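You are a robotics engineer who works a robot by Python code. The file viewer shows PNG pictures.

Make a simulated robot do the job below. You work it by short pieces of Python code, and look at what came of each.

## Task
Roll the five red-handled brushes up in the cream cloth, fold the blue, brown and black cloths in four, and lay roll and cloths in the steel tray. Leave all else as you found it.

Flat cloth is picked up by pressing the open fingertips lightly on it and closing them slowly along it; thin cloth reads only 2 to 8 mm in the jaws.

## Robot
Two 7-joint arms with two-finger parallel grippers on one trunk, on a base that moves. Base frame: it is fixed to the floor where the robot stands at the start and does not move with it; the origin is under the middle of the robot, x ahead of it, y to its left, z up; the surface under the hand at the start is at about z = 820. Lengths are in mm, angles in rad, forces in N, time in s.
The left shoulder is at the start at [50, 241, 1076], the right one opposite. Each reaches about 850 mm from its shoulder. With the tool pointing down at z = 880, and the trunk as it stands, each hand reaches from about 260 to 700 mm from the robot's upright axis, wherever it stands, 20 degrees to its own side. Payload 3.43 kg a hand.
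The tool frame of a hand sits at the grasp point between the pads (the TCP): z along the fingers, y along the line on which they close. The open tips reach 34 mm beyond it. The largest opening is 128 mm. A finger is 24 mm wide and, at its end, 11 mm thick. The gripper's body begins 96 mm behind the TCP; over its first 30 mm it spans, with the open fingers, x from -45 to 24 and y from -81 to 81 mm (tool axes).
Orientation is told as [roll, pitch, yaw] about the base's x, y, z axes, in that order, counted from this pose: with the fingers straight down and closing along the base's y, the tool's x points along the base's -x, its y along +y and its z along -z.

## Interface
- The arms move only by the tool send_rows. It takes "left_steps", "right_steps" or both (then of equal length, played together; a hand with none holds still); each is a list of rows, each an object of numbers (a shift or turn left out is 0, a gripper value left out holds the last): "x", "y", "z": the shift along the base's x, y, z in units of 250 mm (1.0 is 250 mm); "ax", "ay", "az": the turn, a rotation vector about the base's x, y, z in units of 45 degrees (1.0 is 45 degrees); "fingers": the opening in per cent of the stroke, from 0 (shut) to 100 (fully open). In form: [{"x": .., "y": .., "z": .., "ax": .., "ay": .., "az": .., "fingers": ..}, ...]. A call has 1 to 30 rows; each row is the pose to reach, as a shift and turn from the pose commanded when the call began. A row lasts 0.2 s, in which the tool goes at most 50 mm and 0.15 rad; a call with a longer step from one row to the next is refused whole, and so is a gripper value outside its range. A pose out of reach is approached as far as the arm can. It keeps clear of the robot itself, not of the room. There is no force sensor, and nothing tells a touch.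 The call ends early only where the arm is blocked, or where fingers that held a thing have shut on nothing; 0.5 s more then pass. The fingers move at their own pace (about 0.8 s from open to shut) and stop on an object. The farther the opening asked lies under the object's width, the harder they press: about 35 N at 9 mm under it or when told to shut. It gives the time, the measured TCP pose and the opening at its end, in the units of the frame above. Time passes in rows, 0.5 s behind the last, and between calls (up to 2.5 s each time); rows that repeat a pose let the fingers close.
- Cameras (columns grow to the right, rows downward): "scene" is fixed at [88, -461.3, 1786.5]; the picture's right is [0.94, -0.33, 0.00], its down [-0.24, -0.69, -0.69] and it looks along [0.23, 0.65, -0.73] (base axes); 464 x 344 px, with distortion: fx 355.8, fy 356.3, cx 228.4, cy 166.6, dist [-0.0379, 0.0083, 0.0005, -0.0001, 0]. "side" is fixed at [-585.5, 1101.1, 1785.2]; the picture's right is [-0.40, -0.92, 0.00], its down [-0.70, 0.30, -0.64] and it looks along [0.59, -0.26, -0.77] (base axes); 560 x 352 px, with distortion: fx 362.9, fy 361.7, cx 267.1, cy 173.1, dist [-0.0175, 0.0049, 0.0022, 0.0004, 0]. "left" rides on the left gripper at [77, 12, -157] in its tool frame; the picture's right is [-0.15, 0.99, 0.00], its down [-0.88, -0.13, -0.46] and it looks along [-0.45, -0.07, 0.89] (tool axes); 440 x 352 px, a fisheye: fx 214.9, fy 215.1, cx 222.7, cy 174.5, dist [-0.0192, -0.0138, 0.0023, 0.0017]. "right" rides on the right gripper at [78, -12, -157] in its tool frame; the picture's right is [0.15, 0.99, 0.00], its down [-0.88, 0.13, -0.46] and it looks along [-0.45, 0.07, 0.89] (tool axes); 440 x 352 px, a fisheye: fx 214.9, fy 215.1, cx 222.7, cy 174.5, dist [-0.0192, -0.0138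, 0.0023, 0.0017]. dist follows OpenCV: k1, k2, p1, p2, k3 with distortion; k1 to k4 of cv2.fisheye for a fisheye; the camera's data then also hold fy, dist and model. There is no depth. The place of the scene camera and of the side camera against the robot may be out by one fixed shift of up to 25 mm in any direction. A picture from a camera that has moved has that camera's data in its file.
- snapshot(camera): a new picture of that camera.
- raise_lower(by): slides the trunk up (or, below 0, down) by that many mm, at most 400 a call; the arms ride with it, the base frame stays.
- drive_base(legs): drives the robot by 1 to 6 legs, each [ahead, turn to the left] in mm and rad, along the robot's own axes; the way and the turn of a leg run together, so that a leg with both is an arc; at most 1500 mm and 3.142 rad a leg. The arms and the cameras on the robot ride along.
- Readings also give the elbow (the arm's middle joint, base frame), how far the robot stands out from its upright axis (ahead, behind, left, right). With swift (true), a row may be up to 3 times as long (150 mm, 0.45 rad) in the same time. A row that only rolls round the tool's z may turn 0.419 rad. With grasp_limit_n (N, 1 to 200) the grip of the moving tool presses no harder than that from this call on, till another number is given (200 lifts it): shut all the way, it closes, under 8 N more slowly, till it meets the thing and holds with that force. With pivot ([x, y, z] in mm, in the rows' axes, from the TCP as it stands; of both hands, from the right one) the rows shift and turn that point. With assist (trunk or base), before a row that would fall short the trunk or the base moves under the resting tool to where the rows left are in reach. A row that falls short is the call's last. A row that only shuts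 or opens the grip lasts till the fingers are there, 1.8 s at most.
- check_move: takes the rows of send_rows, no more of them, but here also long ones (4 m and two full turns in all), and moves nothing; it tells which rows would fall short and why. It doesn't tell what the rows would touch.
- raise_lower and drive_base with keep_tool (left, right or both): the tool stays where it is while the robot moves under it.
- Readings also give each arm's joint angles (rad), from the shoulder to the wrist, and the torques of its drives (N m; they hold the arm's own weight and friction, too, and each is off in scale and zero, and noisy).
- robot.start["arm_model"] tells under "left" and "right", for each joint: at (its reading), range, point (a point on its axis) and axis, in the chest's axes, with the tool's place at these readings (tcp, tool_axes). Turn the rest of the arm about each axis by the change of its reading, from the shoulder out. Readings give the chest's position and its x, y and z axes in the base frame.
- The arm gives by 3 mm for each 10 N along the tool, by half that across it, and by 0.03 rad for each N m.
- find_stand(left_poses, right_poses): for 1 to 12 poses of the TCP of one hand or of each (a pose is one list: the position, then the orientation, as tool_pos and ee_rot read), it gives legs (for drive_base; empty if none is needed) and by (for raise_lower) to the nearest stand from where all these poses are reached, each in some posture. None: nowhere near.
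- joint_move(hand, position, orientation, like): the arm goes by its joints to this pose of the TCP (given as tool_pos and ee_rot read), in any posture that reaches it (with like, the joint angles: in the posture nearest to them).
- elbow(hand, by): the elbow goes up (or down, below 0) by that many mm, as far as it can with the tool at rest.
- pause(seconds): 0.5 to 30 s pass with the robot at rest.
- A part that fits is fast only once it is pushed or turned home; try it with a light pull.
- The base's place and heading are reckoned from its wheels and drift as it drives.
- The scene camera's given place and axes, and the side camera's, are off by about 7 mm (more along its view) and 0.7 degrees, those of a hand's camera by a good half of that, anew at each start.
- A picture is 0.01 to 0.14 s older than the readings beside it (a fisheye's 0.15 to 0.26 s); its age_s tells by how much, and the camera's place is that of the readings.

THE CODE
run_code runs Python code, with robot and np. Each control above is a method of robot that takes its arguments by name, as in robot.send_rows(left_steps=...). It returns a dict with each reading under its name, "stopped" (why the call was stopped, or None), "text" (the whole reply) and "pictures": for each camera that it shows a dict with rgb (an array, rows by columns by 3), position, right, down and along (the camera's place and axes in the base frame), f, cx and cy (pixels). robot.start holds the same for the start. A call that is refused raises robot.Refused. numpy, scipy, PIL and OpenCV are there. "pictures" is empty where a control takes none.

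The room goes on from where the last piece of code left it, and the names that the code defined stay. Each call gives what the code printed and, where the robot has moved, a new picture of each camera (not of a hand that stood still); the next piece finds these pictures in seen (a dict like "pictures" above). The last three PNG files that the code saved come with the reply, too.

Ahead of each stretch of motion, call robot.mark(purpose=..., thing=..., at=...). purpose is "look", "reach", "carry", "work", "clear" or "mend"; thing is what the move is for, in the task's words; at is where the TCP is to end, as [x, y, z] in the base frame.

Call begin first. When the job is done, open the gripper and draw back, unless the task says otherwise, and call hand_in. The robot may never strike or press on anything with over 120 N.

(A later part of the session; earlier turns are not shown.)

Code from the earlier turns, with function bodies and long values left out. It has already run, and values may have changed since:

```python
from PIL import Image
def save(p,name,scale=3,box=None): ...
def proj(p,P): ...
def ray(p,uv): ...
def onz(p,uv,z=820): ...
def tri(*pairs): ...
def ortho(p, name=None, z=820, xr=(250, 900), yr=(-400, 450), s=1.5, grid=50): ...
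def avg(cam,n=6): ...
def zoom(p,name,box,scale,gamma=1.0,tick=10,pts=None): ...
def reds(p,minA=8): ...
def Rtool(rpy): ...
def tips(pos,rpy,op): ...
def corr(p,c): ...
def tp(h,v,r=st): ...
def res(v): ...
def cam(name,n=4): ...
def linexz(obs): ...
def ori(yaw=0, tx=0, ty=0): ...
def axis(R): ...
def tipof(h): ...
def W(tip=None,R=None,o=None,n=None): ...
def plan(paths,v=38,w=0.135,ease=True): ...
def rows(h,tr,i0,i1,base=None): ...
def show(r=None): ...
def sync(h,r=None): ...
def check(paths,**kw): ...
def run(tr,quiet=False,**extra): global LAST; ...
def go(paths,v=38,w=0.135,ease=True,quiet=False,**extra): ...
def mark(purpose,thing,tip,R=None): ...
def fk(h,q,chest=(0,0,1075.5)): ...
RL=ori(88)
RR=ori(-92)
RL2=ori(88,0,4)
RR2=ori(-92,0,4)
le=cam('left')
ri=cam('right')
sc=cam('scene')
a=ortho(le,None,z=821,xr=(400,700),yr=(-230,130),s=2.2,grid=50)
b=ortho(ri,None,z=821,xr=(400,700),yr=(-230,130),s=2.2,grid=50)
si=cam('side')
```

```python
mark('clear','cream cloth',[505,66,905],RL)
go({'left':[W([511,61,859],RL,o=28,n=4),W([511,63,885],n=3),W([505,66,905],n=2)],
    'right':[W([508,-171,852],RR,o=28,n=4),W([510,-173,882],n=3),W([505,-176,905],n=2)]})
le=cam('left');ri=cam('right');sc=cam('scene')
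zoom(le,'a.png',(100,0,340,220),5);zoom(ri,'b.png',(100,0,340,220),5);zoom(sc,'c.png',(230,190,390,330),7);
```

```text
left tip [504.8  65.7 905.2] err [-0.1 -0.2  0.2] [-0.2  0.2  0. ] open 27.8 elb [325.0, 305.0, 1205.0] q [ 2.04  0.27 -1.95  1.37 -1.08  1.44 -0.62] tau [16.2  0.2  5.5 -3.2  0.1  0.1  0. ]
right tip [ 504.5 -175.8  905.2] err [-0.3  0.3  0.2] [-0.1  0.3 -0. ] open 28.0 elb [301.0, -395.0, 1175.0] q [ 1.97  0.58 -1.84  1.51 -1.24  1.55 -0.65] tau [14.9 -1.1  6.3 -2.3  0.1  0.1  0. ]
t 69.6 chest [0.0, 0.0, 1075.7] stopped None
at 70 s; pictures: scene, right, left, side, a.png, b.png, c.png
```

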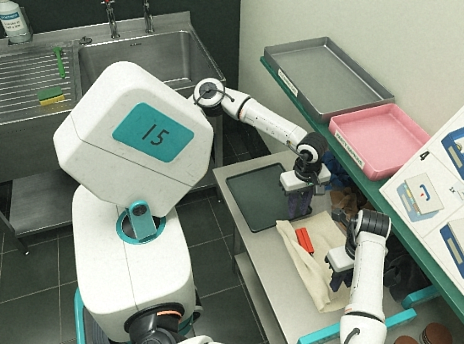

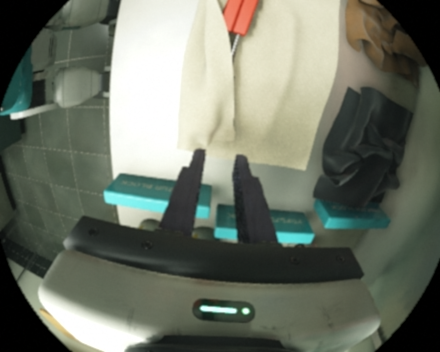

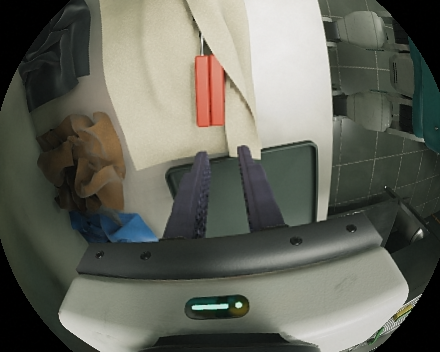

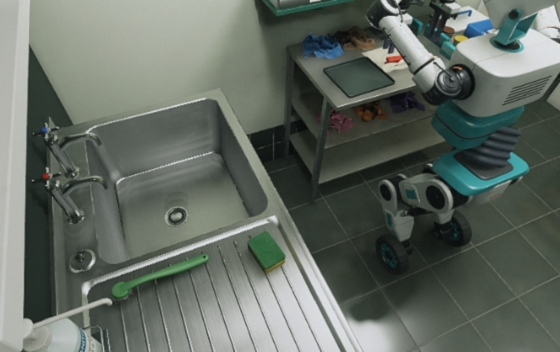

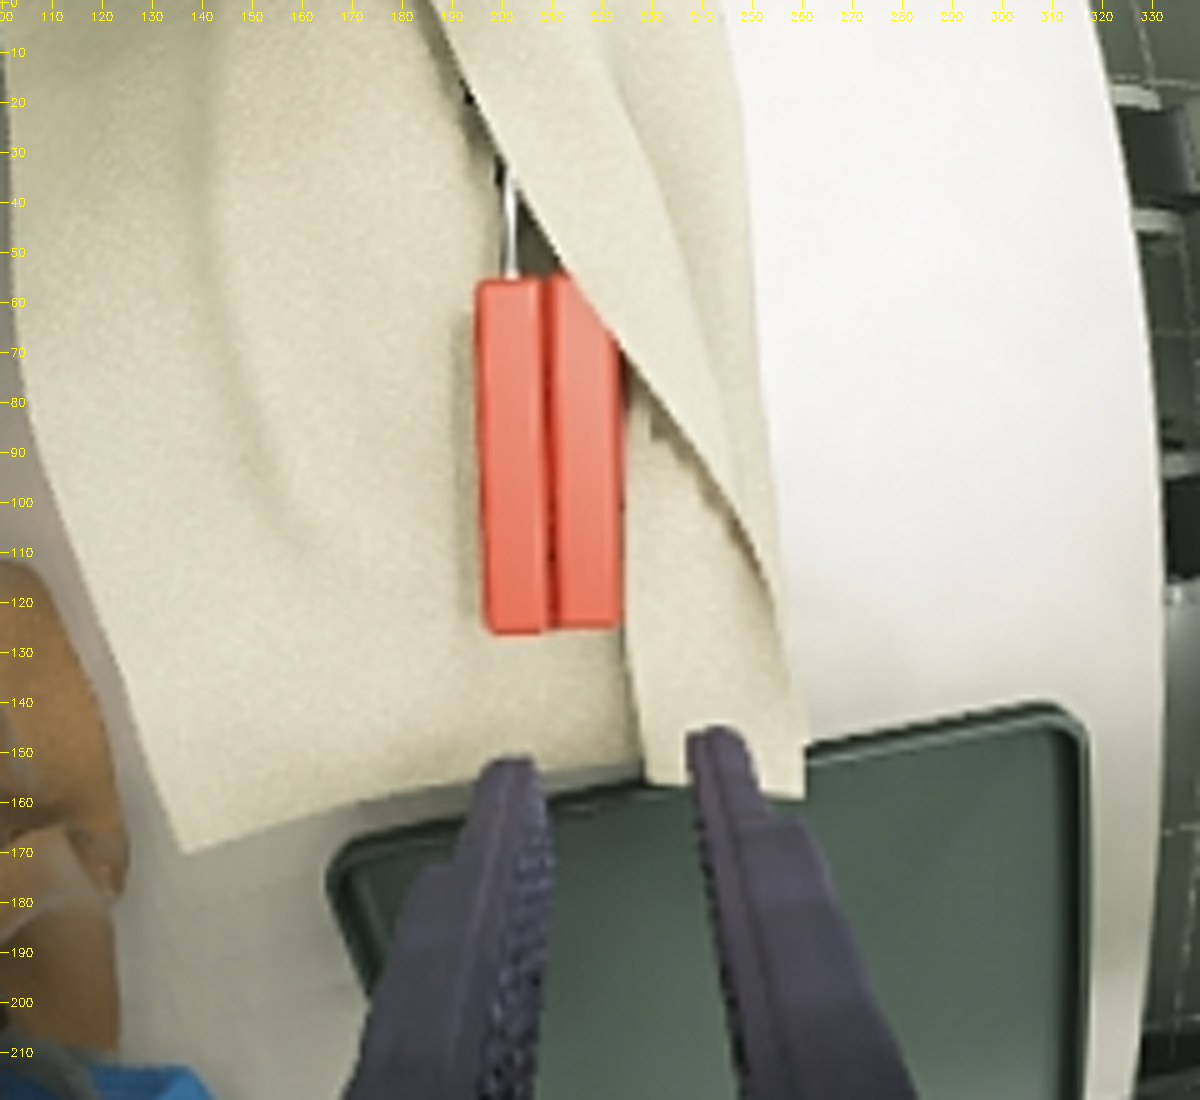

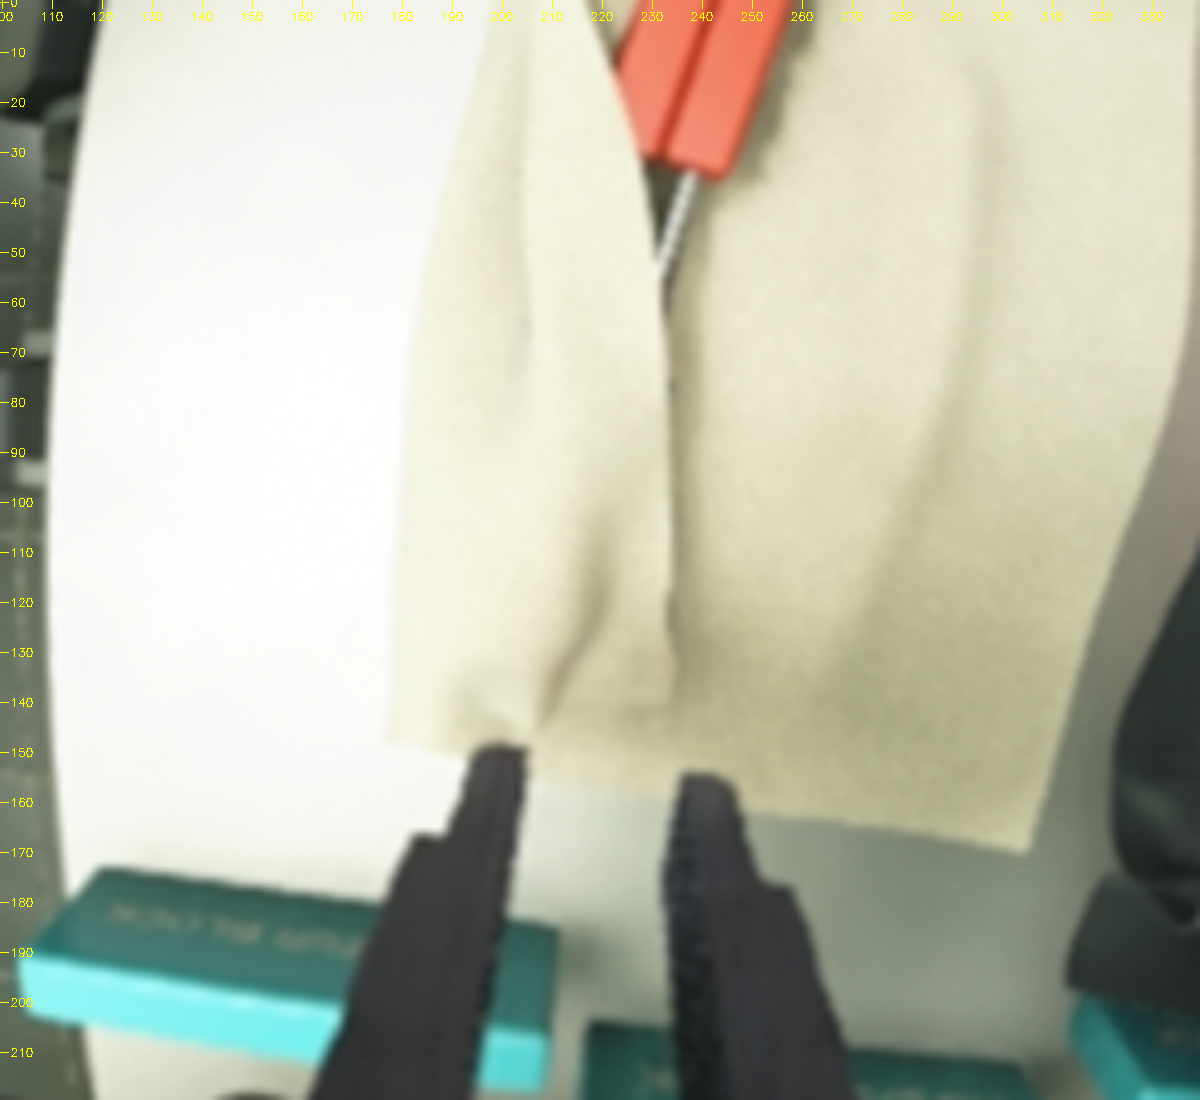

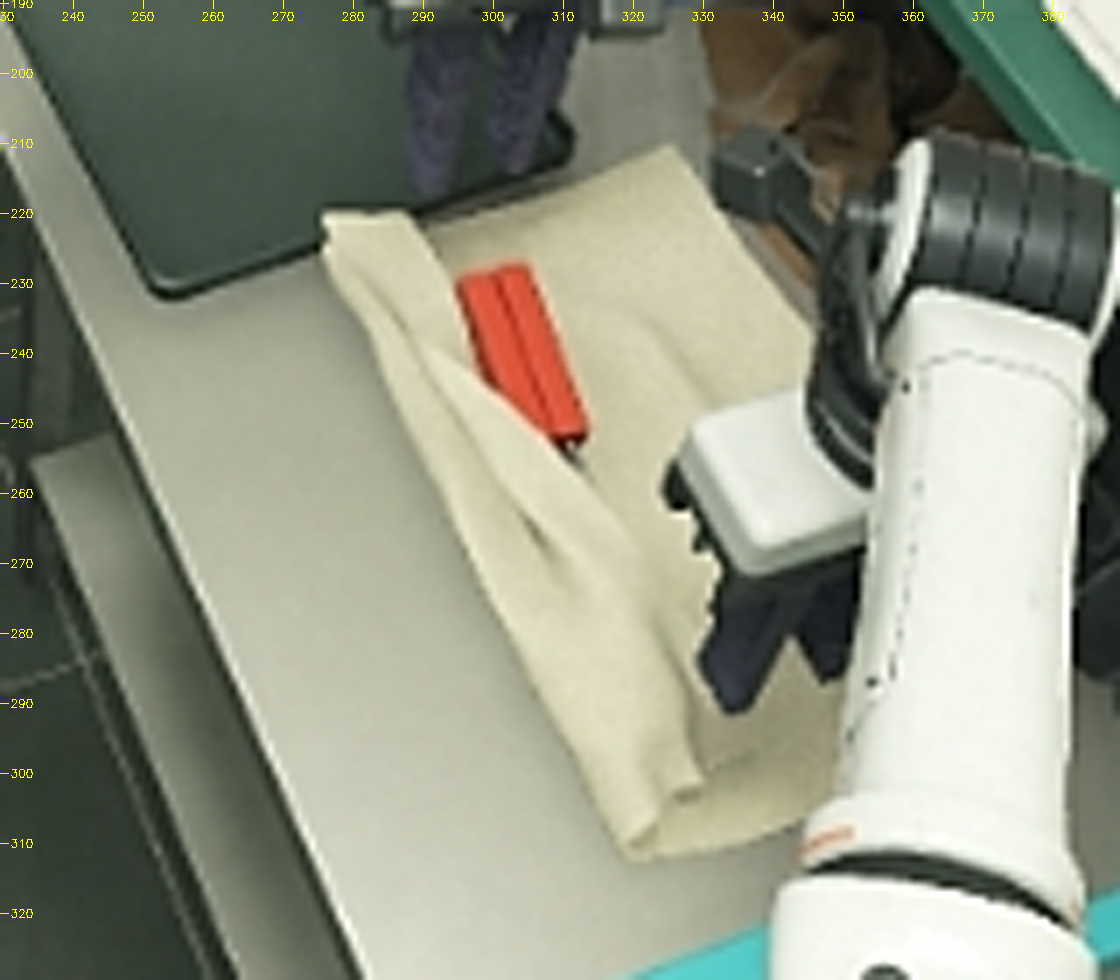

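```python
si=cam('side',8);le=cam('left',8);sc=cam('scene',8)
def enh(p,name,box,scale,lo=120,hi=255,pts=None,tick=10):
    q=dict(p);q['rgb']=np.clip((p['rgb'].astype(float)-lo)*255/(hi-lo),0,255).astype(np.uint8);return zoom(q,name,box,scale,pts=pts,tick=tick)
enh(si,'a.png',(360,30,430,85),15,60,230);enh(le,'b.png',(180,0,280,175),7,130,255);enh(sc,'c.png',(265,205,345,320),10,110,250)
print('corner',tri((le,(260.3,159)),(sc,(275.7,219.8))),'upper fold end',tri((le,(229,156)),(sc,(288,219.8))),'lower fold end',tri((le,(261,148)),(sc,(275.7,225))))
print('handles',tri((le,(197,126)),(sc,(305,227))),tri((le,(224,125)),(sc,(295,229))),tri((le,(194.7,56)),(sc,(313.7,251.5)),(ri,(245,35.5))))
print('right',tri((ri,(234.5,140.5)),(sc,(329.5,303))),tri((ri,(206,144.5)),(sc,(323,303))),tri((ri,(177,147.5)),(sc,(319.5,311.5))))
```

```text
corner (array([460.6,  99.3, 843.7]), [0.4, 0.4]) upper fold end (array([500.1,  90.5, 836.5]), [0.0, 0.0]) lower fold end (array([456.6,  88.5, 832.3]), [0.1, 0.1])
handles (array([529.9,  39.5, 852.6]), [0.4, 0.4]) (array([498.8,  44.9, 850.3]), [0.3, 0.3]) (array([516.3, -42.1, 846. ]), [0.3, 0.4, 0.6])
right (array([ 515.5, -181.3,  790.4]), [13.3, 13.3]) (array([ 480. , -183.3,  823.1]), [8.4, 8.4]) (array([ 449.2, -196.3,  827.8]), [1.4, 1.4])
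at 70 s; pictures: a.png, b.png, c.png
```

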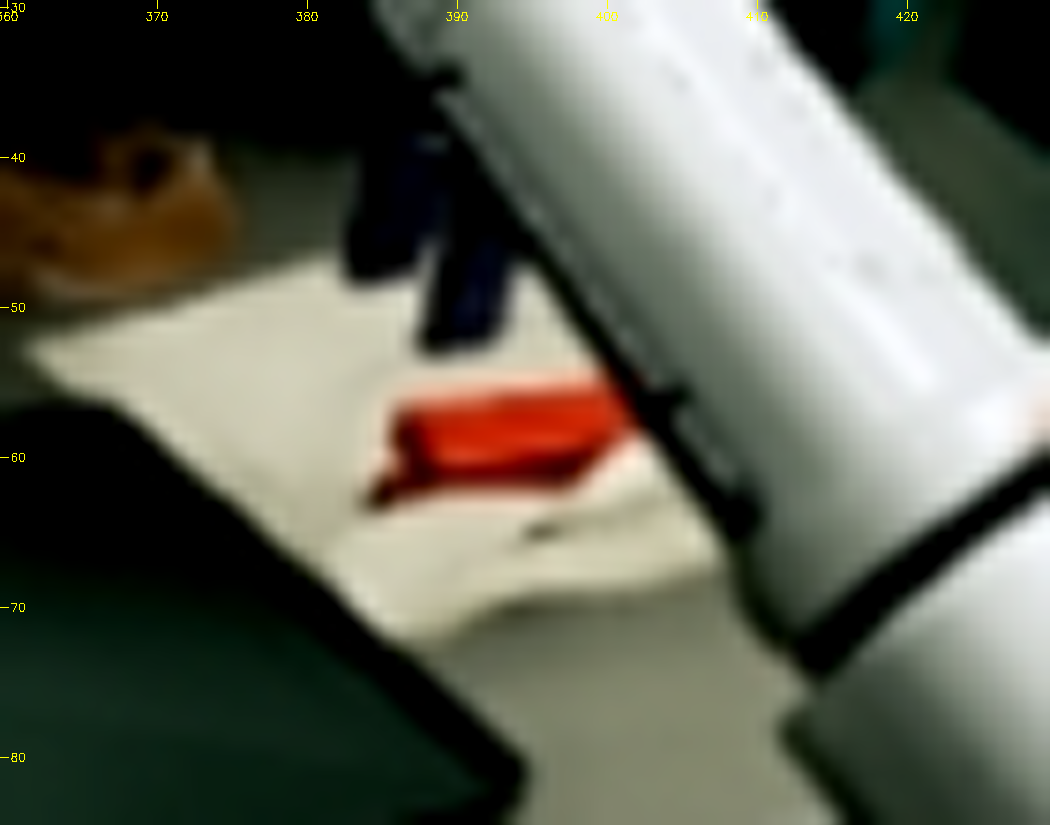

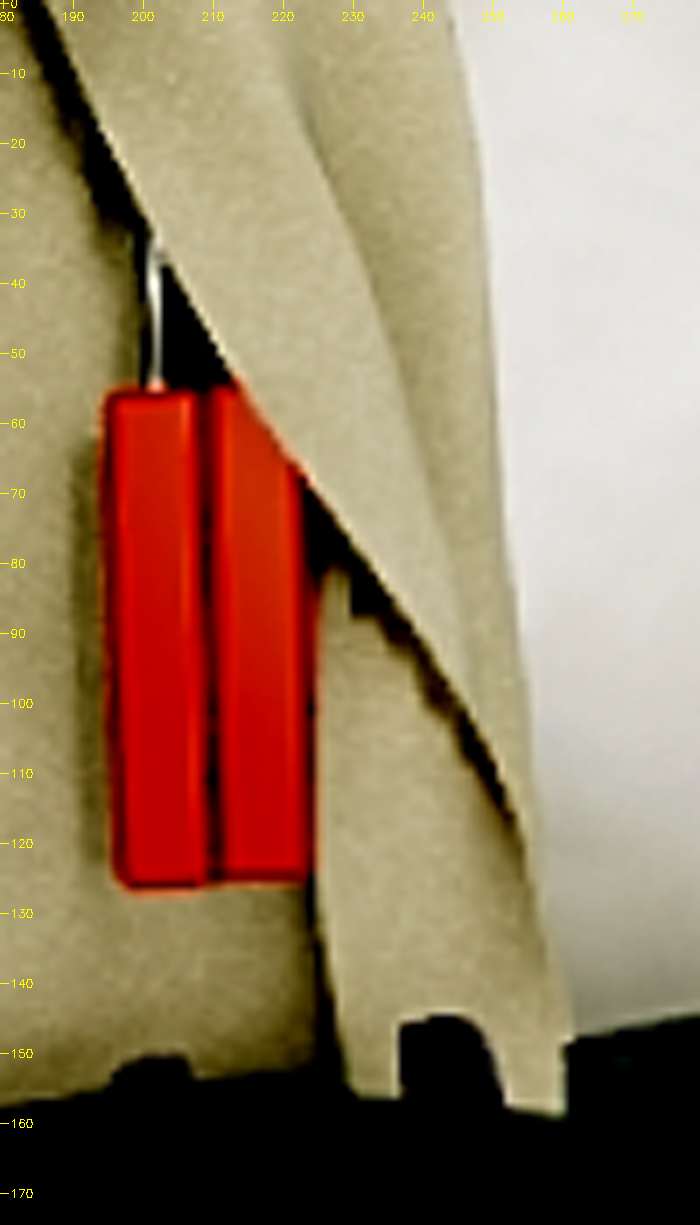

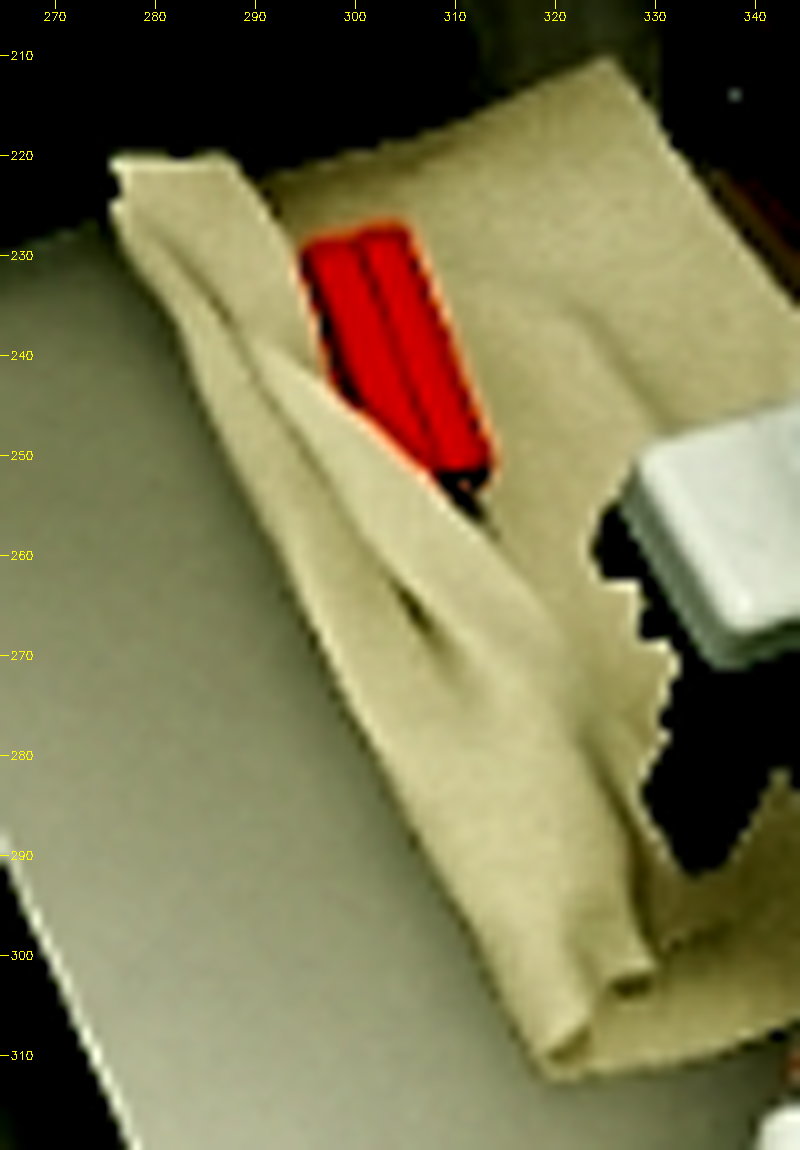

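```python
def dens(poly,step=0.2):
    poly=np.array(poly,float);s=np.r_[0,np.cumsum(np.linalg.norm(np.diff(poly,axis=0),axis=1))];t=np.arange(0,s[-1],step)
    return np.stack([np.interp(t,s,poly[:,0]),np.interp(t,s,poly[:,1])],1)
def trace(p,uvs,others,zs=np.arange(820,900,0.5)):
    out=[]
    for uv in uvs:
        P=np.array([onz(p,uv,z) for z in zs]);row=[]
        for q,poly in others:
            d=np.linalg.norm(proj(q,P)[:,None]-dens(poly)[None],axis=2).min(1);i=d.argmin();ok=zs[d<d[i]+0.7]
            row.append((P[i].round().tolist(),round(d[i],1),(ok.min(),ok.max())))
        print(uv,*row);out.append(row)
    return out
_=trace(le,[(201,34),(213,54),(223,68),(232,81),(240,93),(247,105),(253,118),(256,130),(258.5,142)],
 [(sc,[(275.7,219.8),(277,224),(280,227.5),(284,231.5),(287.5,235.5),(290,238.3),(295,242),(300,245.5),(308,251.5),(314,258),(320,266)]),
  (si,[(385.5,72),(390,68.5),(394.5,64.8),(398,62),(402,58.5)]),
  (ri,[(216.5,0),(223,14),(228,30),(231.5,52),(233,75),(234,100)])])
```

```text
(201, 34) ([504.0, -65.0, 853.0], np.float64(0.1), (np.float64(848.0), np.float64(857.5))) ([506.0, -72.0, 820.0], np.float64(6.2), (np.float64(820.0), np.float64(837.0))) ([504.0, -66.0, 852.0], np.float64(0.0), (np.float64(828.0), np.float64(865.0)))
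(213, 54) ([495.0, -39.0, 856.0], np.float64(0.0), (np.float64(852.5), np.float64(860.0))) ([496.0, -41.0, 836.0], np.float64(2.9), (np.float64(825.5), np.float64(847.5))) ([495.0, -38.0, 862.0], np.float64(0.0), (np.float64(855.0), np.float64(870.0)))
(223, 68) ([488.0, -21.0, 854.0], np.float64(0.1), (np.float64(850.5), np.float64(858.5))) ([488.0, -21.0, 848.0], np.float64(1.1), (np.float64(840.5), np.float64(855.5))) ([488.0, -21.0, 862.0], np.float64(0.0), (np.float64(857.0), np.float64(868.5)))
(232, 81) ([481.0, -4.0, 853.0], np.float64(0.1), (np.float64(848.5), np.float64(857.0))) ([481.0, -5.0, 856.0], np.float64(0.1), (np.float64(849.5), np.float64(861.5))) ([481.0, -4.0, 852.0], np.float64(0.0), (np.float64(845.5), np.float64(858.0)))
(240, 93) ([474.0, 11.0, 850.0], np.float64(0.0), (np.float64(847.0), np.float64(854.5))) ([474.0, 10.0, 855.0], np.float64(0.1), (np.float64(848.0), np.float64(861.5))) ([472.0, 14.0, 820.0], np.float64(5.0), (np.float64(820.0), np.float64(825.5)))
(247, 105) ([468.0, 26.0, 850.0], np.float64(0.1), (np.float64(846.0), np.float64(854.5))) ([468.0, 26.0, 852.0], np.float64(0.0), (np.float64(847.0), np.float64(859.0))) ([465.0, 31.0, 820.0], np.float64(15.7), (np.float64(820.0), np.float64(824.5)))
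(253, 118) ([464.0, 42.0, 852.0], np.float64(0.1), (np.float64(847.5), np.float64(856.0))) ([463.0, 43.0, 848.0], np.float64(0.1), (np.float64(842.5), np.float64(855.0))) ([460.0, 49.0, 820.0], np.float64(26.4), (np.float64(820.0), np.float64(824.5)))
(256, 130) ([462.0, 59.0, 848.0], np.float64(0.0), (np.float64(843.0), np.float64(851.5))) ([461.0, 61.0, 840.0], np.float64(0.0), (np.float64(834.0), np.float64(847.0))) ([459.0, 66.0, 820.0], np.float64(35.1), (np.float64(820.0), np.float64(824.5)))
(258.5, 142) ([460.0, 76.0, 842.0], np.float64(0.1), (np.float64(837.0), np.float64(847.0))) ([459.0, 80.0, 831.0], np.float64(0.1), (np.float64(824.5), np.float64(837.5))) ([457.0, 84.0, 820.0], np.float64(43.6), (np.float64(820.0), np.float64(825.0)))
at 70 s; pictures: none, as the robot has not moved
```

```python
RT=ori(0,0,-26)
RLf=ori(96)
paths={'left':[W([470,40,875],RLf,32),W([466,37,858],n=3),W([466,37,842.5],n=7),W(n=1),W([467,37,842.5],o=0,n=5),W(n=1)],
       'right':[W([520,-185,905],ori(-62,0,-9),36),W([545,-183,898],ori(-40,0,-15),38),W([595,-175,875],RT,40),W(),W(),W()]}
check(paths)
mark('mend','cream cloth',[467,37,842.5],RLf)
go(paths)
le=cam('left');ri=cam('right');sc=cam('scene')
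enh(le,'a.png',(140,40,300,200),6,100,255);zoom(ri,'b.png',(60,20,400,250),4);
```

```text
22 rows: every row is in reach
left tip [466.7  36.6 842.5] err [-0.2 -0.3  0. ] [-0.1  0.2  0.1] open 1.7 elb [332.0, 293.0, 1195.0] q [ 2.    0.22 -2.02  1.54 -1.12  1.26 -0.32] tau [15.6  1.   5.7 -2.8  0.  -0.   0.1]
right tip [ 594.4 -174.9  874.9] err [-0.6  0.1 -0.2] [-0.  -0.1 -0.2] open 38.2 elb [296.0, -413.0, 1155.0] q [ 1.91  0.65 -1.89  1.7  -1.73  1.2  -2.04] tau [14.8 -0.5  6.7 -1.8 -0.3 -0.2  0. ]
t 75.3 chest [0.0, 0.0, 1075.7] stopped None
at 75 s; pictures: scene, right, left, side, a.png, b.png
```

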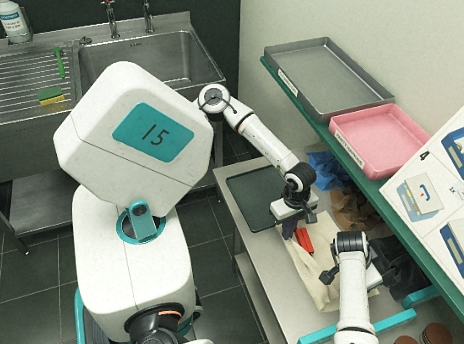

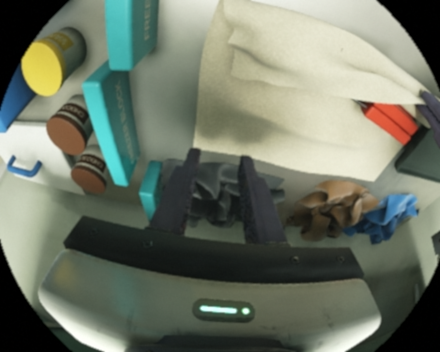

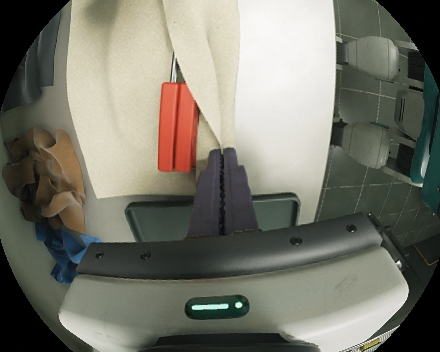

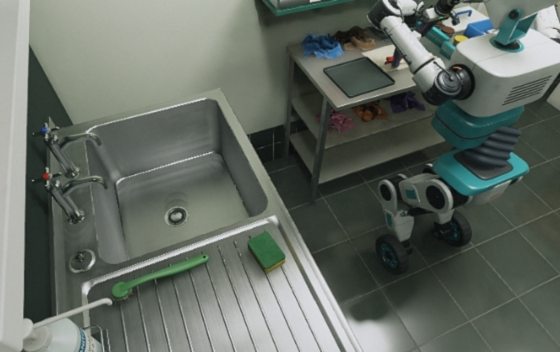

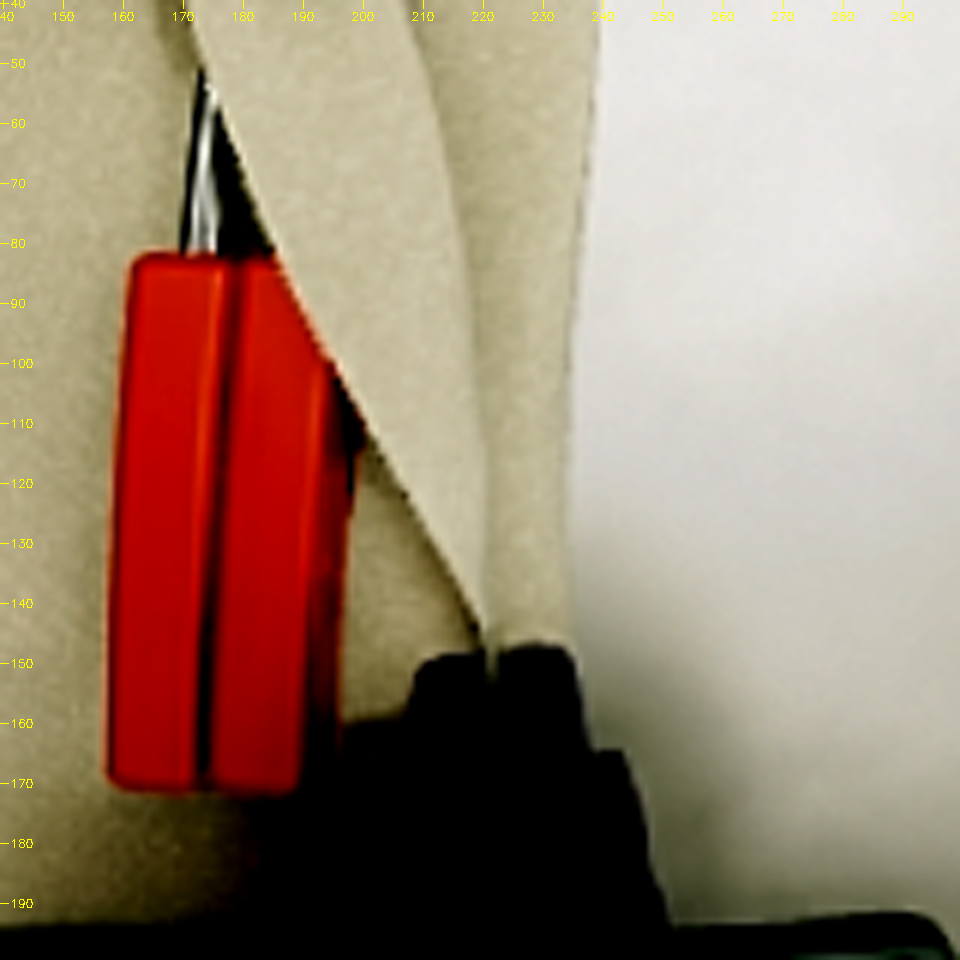

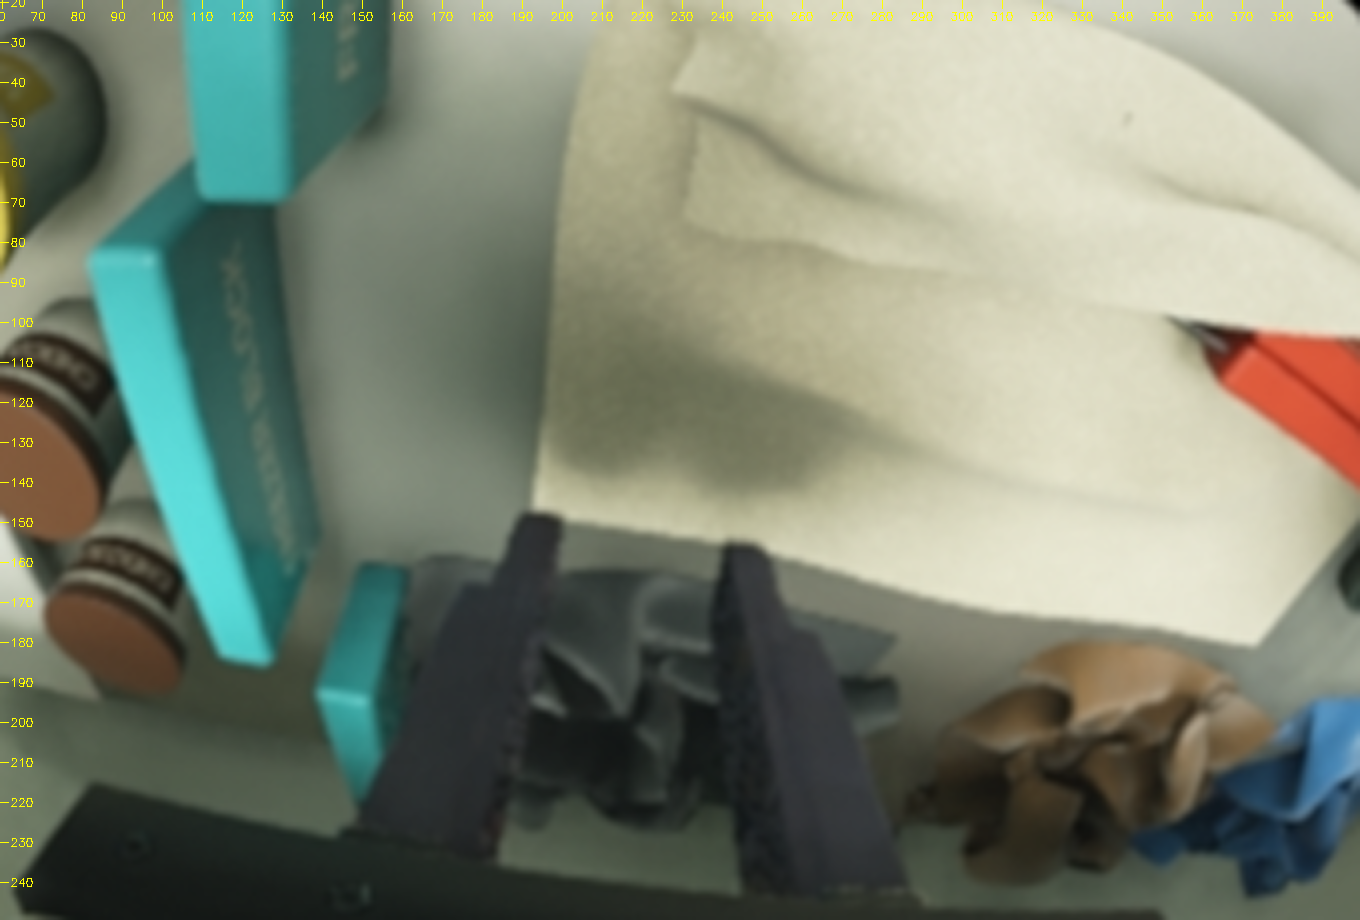

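```python
R1=ori(88,0,-12)
mark('work','cream cloth',[548,31,832],R1)
go({'left':[W([476,38,872],n=3),W([510,36,882],ori(92,0,-5),n=3),W([541,33,860],R1,n=3),W([548,31,832],n=3)]})
le=cam('left');ri=cam('right');sc=cam('scene')
enh(le,'a.png',(120,0,320,200),5,100,255);zoom(ri,'b.png',(190,0,440,200),5);enh(sc,'c.png',(265,205,345,320),8,90,250);
```

```text
left tip [547.9  31.  832.4] err [-0.2  0.1  0.3] [-0.2 -0.2  0.2] open 1.7 elb [339.0, 275.0, 1185.0] q [ 1.96  0.17 -2.07  1.42 -1.3   1.14 -0.45] tau [15.9  0.9  5.2 -2.5 -0.2 -0.2  0.1]
right tip [ 594.3 -175.   874.8] err [-0.7  0.  -0.3] [-0.  -0.1 -0.2] open 38.2 elb [296.0, -413.0, 1155.0] q [ 1.91  0.65 -1.89  1.7  -1.73  1.2  -2.04] tau [15.3 -0.5  6.8 -1.8 -0.3 -0.1 -0. ]
t 78.1 chest [-0.1, -0.1, 1075.5] stopped None
at 78 s; pictures: scene, left, side, a.png, b.png, c.png
```

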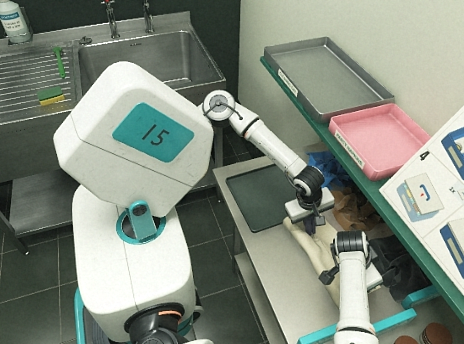

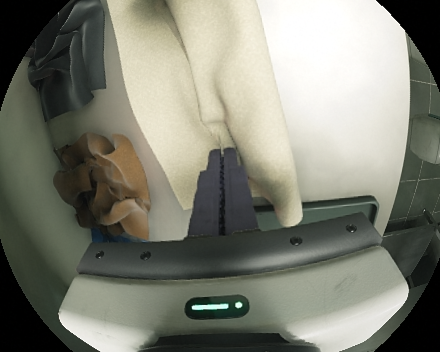

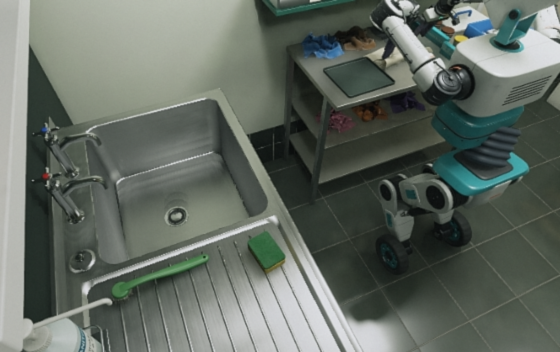

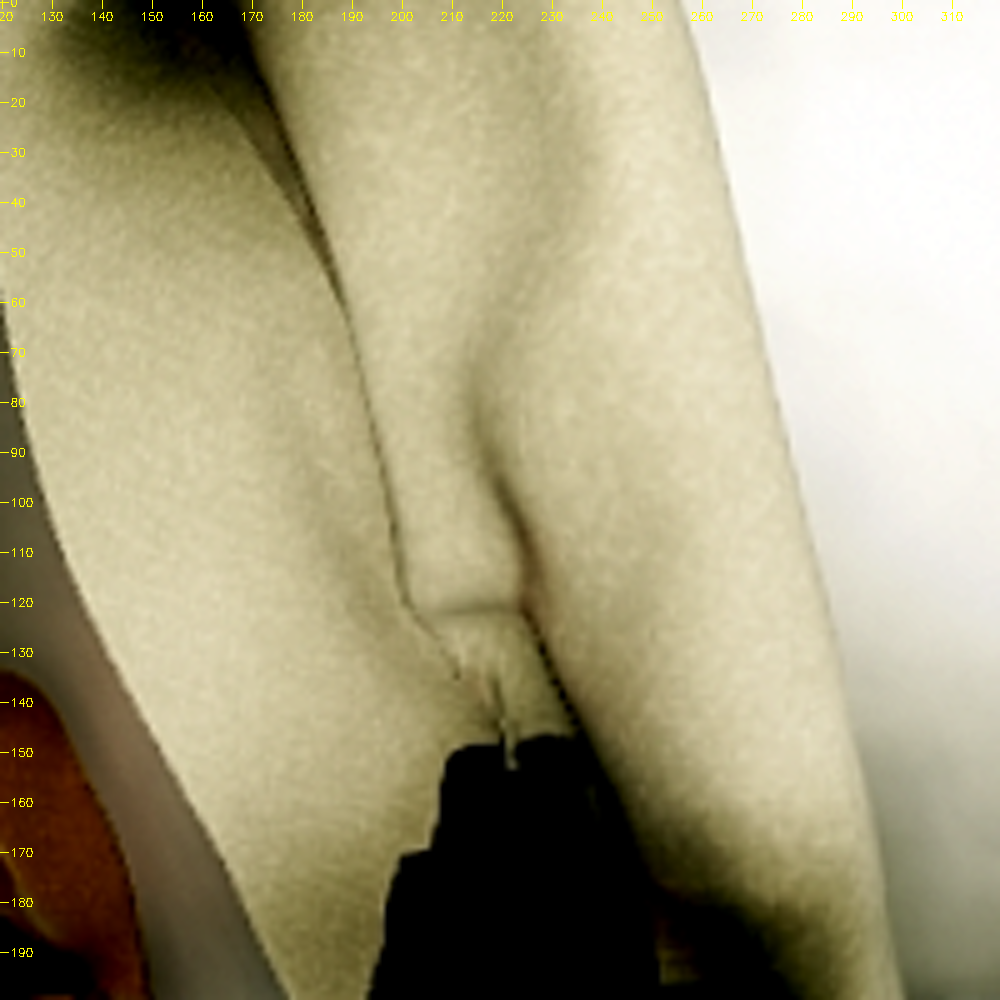

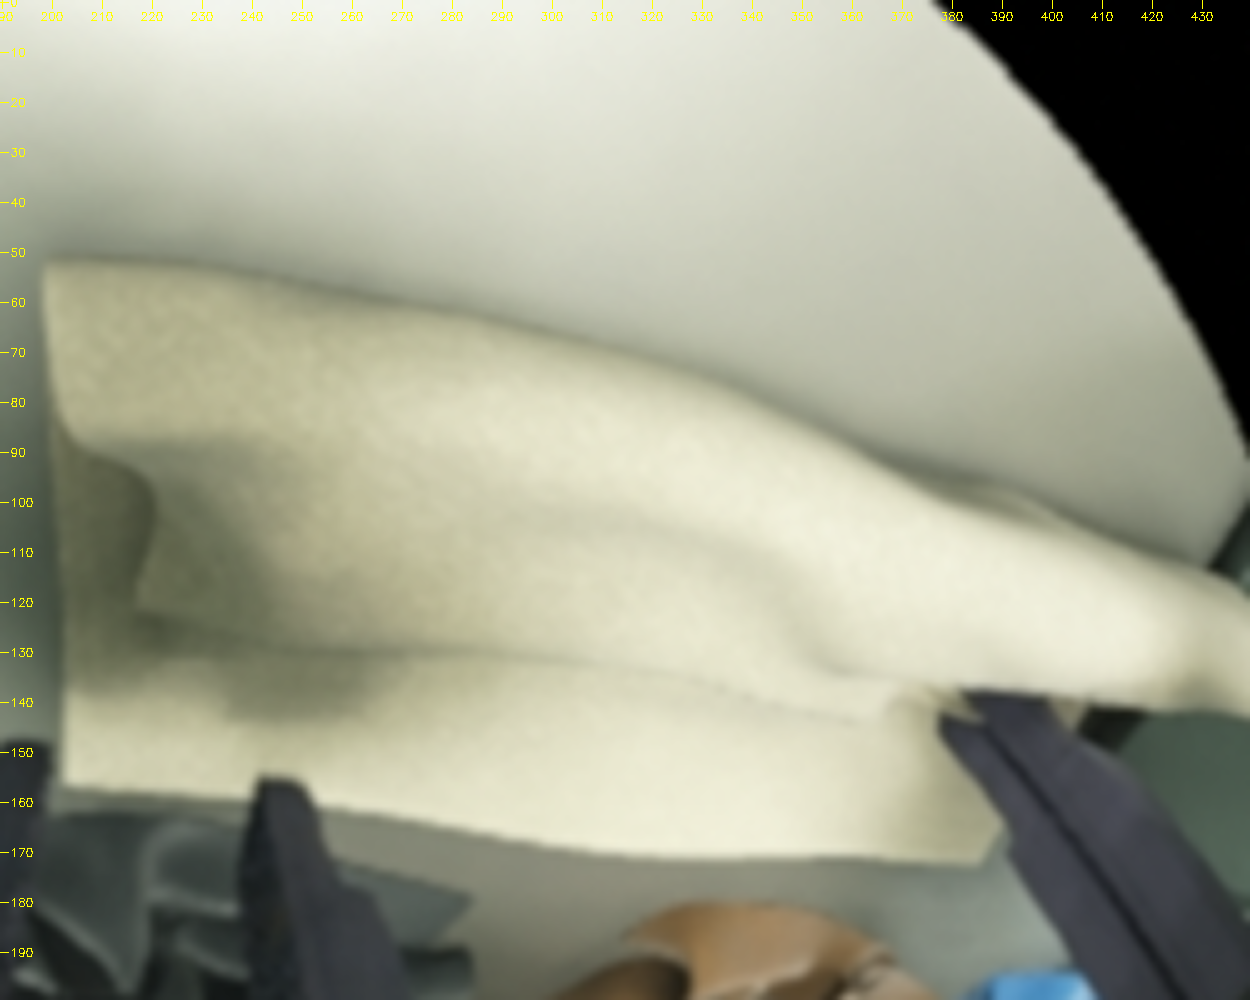

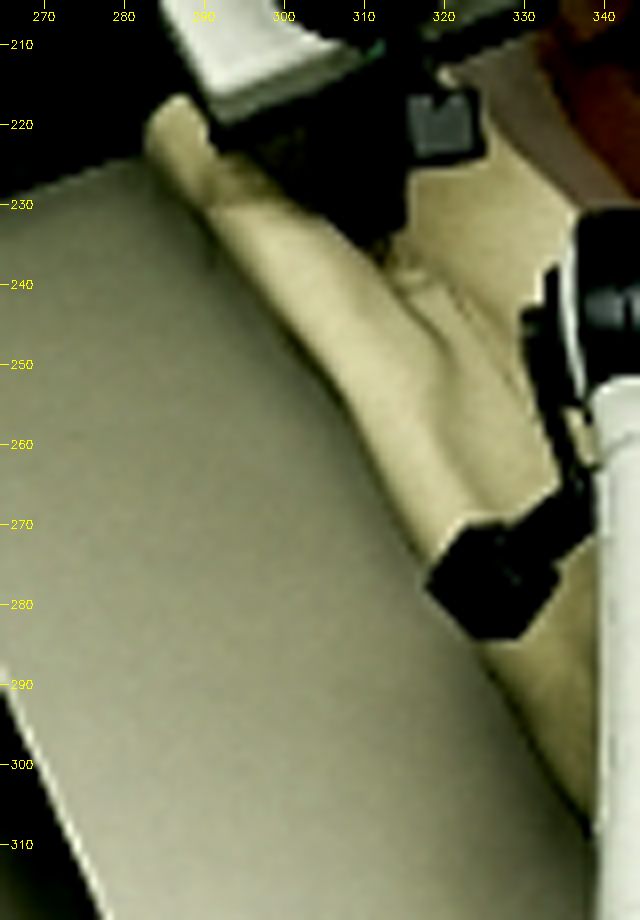

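```python
a=ortho(le,None,z=823,xr=(420,700),yr=(-230,130),s=2.2,grid=50);b=ortho(ri,None,z=823,xr=(420,700),yr=(-230,130),s=2.2,grid=50)
Image.fromarray(np.hstack([a,b])).save('a.png')
si=cam('side',8);enh(si,'b.png',(350,25,430,85),14,60,230);enh(le,'c.png',(90,0,330,250),4.5,60,255);
```

```text
at 78 s; pictures: a.png, b.png, c.png
```

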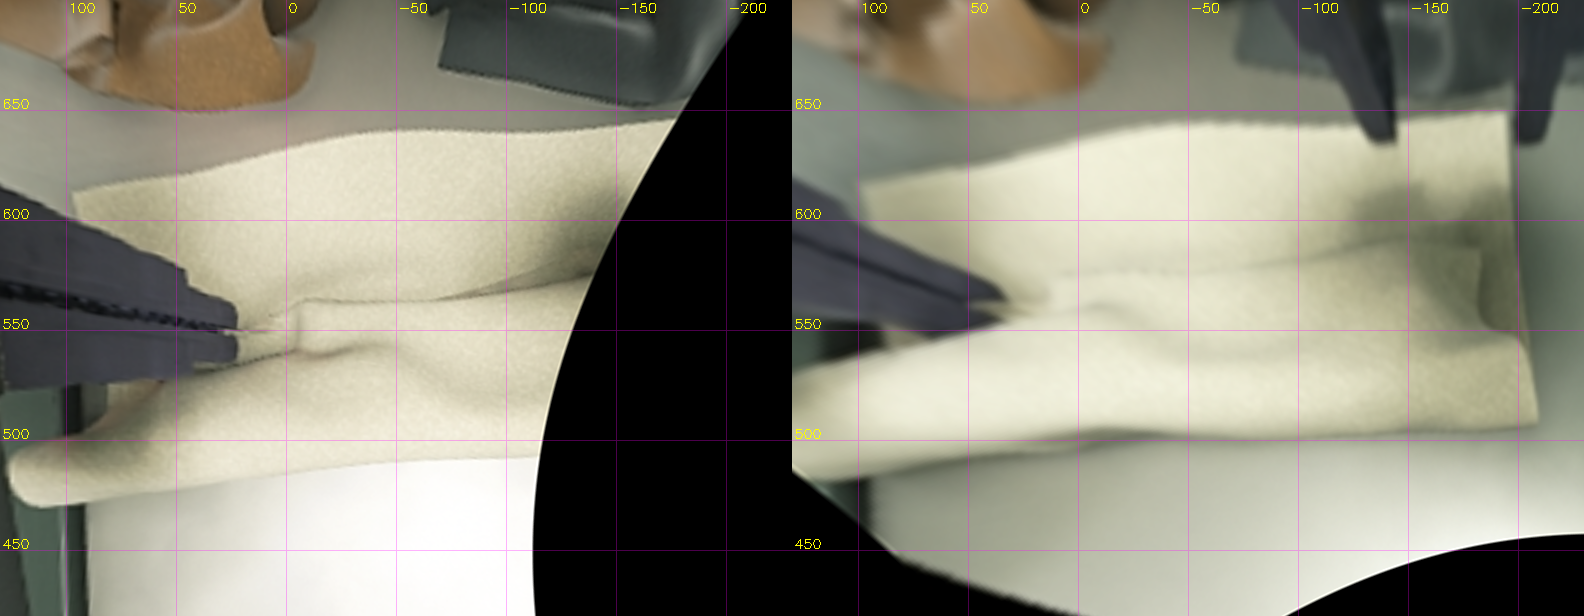

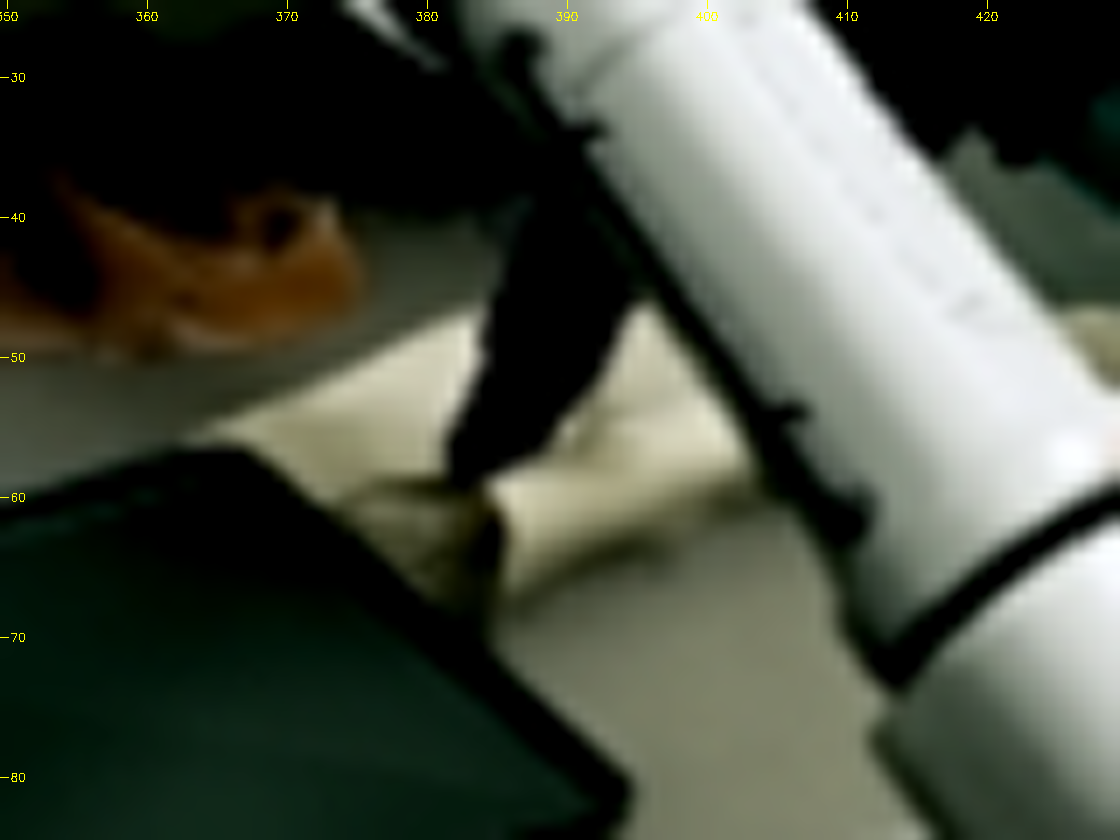

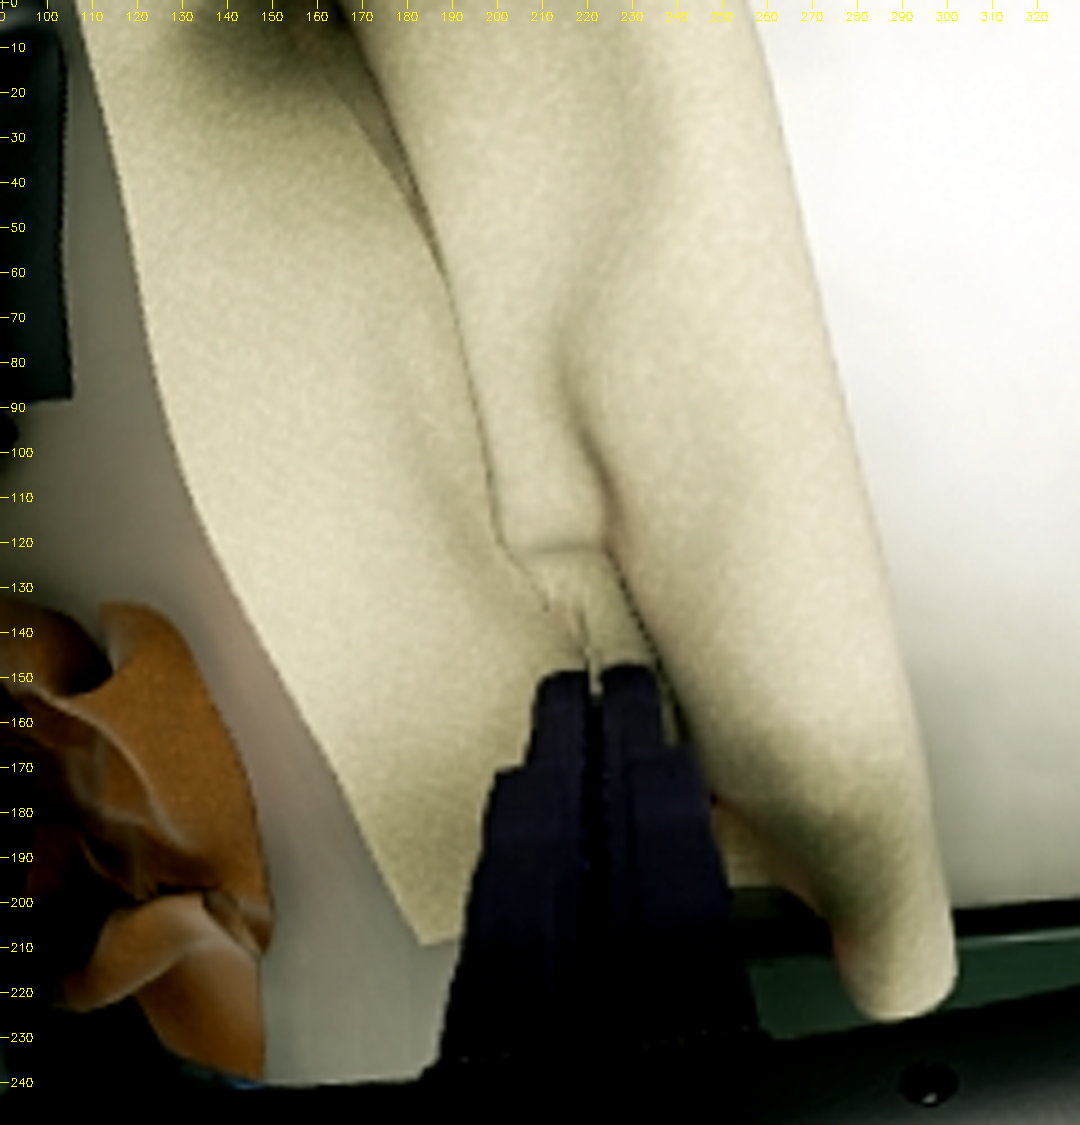

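```python
print(tri((le,(290,226)),(sc,(287,216.5)),(si,(384.5,60))))
mark('clear','cream cloth',[552,36,880],ori(80,0,-15))
go({'left':[W([555,31,833],o=18,n=3),W([552,36,880],ori(80,0,-15),o=22,n=4)]},quiet=True)
mark('reach','cream cloth',[585,55,875],RT)
go({'left':[W([565,52,892],ori(40,0,-22),32),W([585,55,875],RT,40)]})
le=cam('left',6);ri=cam('right',6);sc=cam('scene',6);si=cam('side',6)
a=ortho(le,None,z=822,xr=(420,700),yr=(-230,130),s=2.2,grid=50);b=ortho(ri,None,z=822,xr=(420,700),yr=(-230,130),s=2.2,grid=50)
Image.fromarray(np.hstack([a,b])).save('a.png')
enh(le,'b.png',(0,0,300,220),5,40,255);enh(sc,'c.png',(265,195,385,330),7,60,250);
```

```text
(array([487.5,  84.1, 869.5]), [1.4, 1.1, 0.8])
left tip [584.5  54.7 874.9] err [-0.7 -0.2 -0.2] [-0.2 -0.3  0. ] open 40.7 elb [326.0, 309.0, 1201.0] q [ 2.03  0.28 -2.04  1.59 -1.58  1.1  -1.83] tau [15.9  1.2  5.6 -2.8 -0.4 -0.1  0.1]
right tip [ 594.4 -175.   874.9] err [-0.6  0.  -0.2] [-0.  -0.1 -0.2] open 38.2 elb [296.0, -413.0, 1155.0] q [ 1.91  0.65 -1.89  1.7  -1.73  1.2  -2.04] tau [14.7 -0.7  6.7 -1.7 -0.3 -0.2  0. ]
t 83.1 chest [0.0, 0.0, 1075.8] stopped None
at 83 s; pictures: scene, left, side, a.png, b.png, c.png
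```

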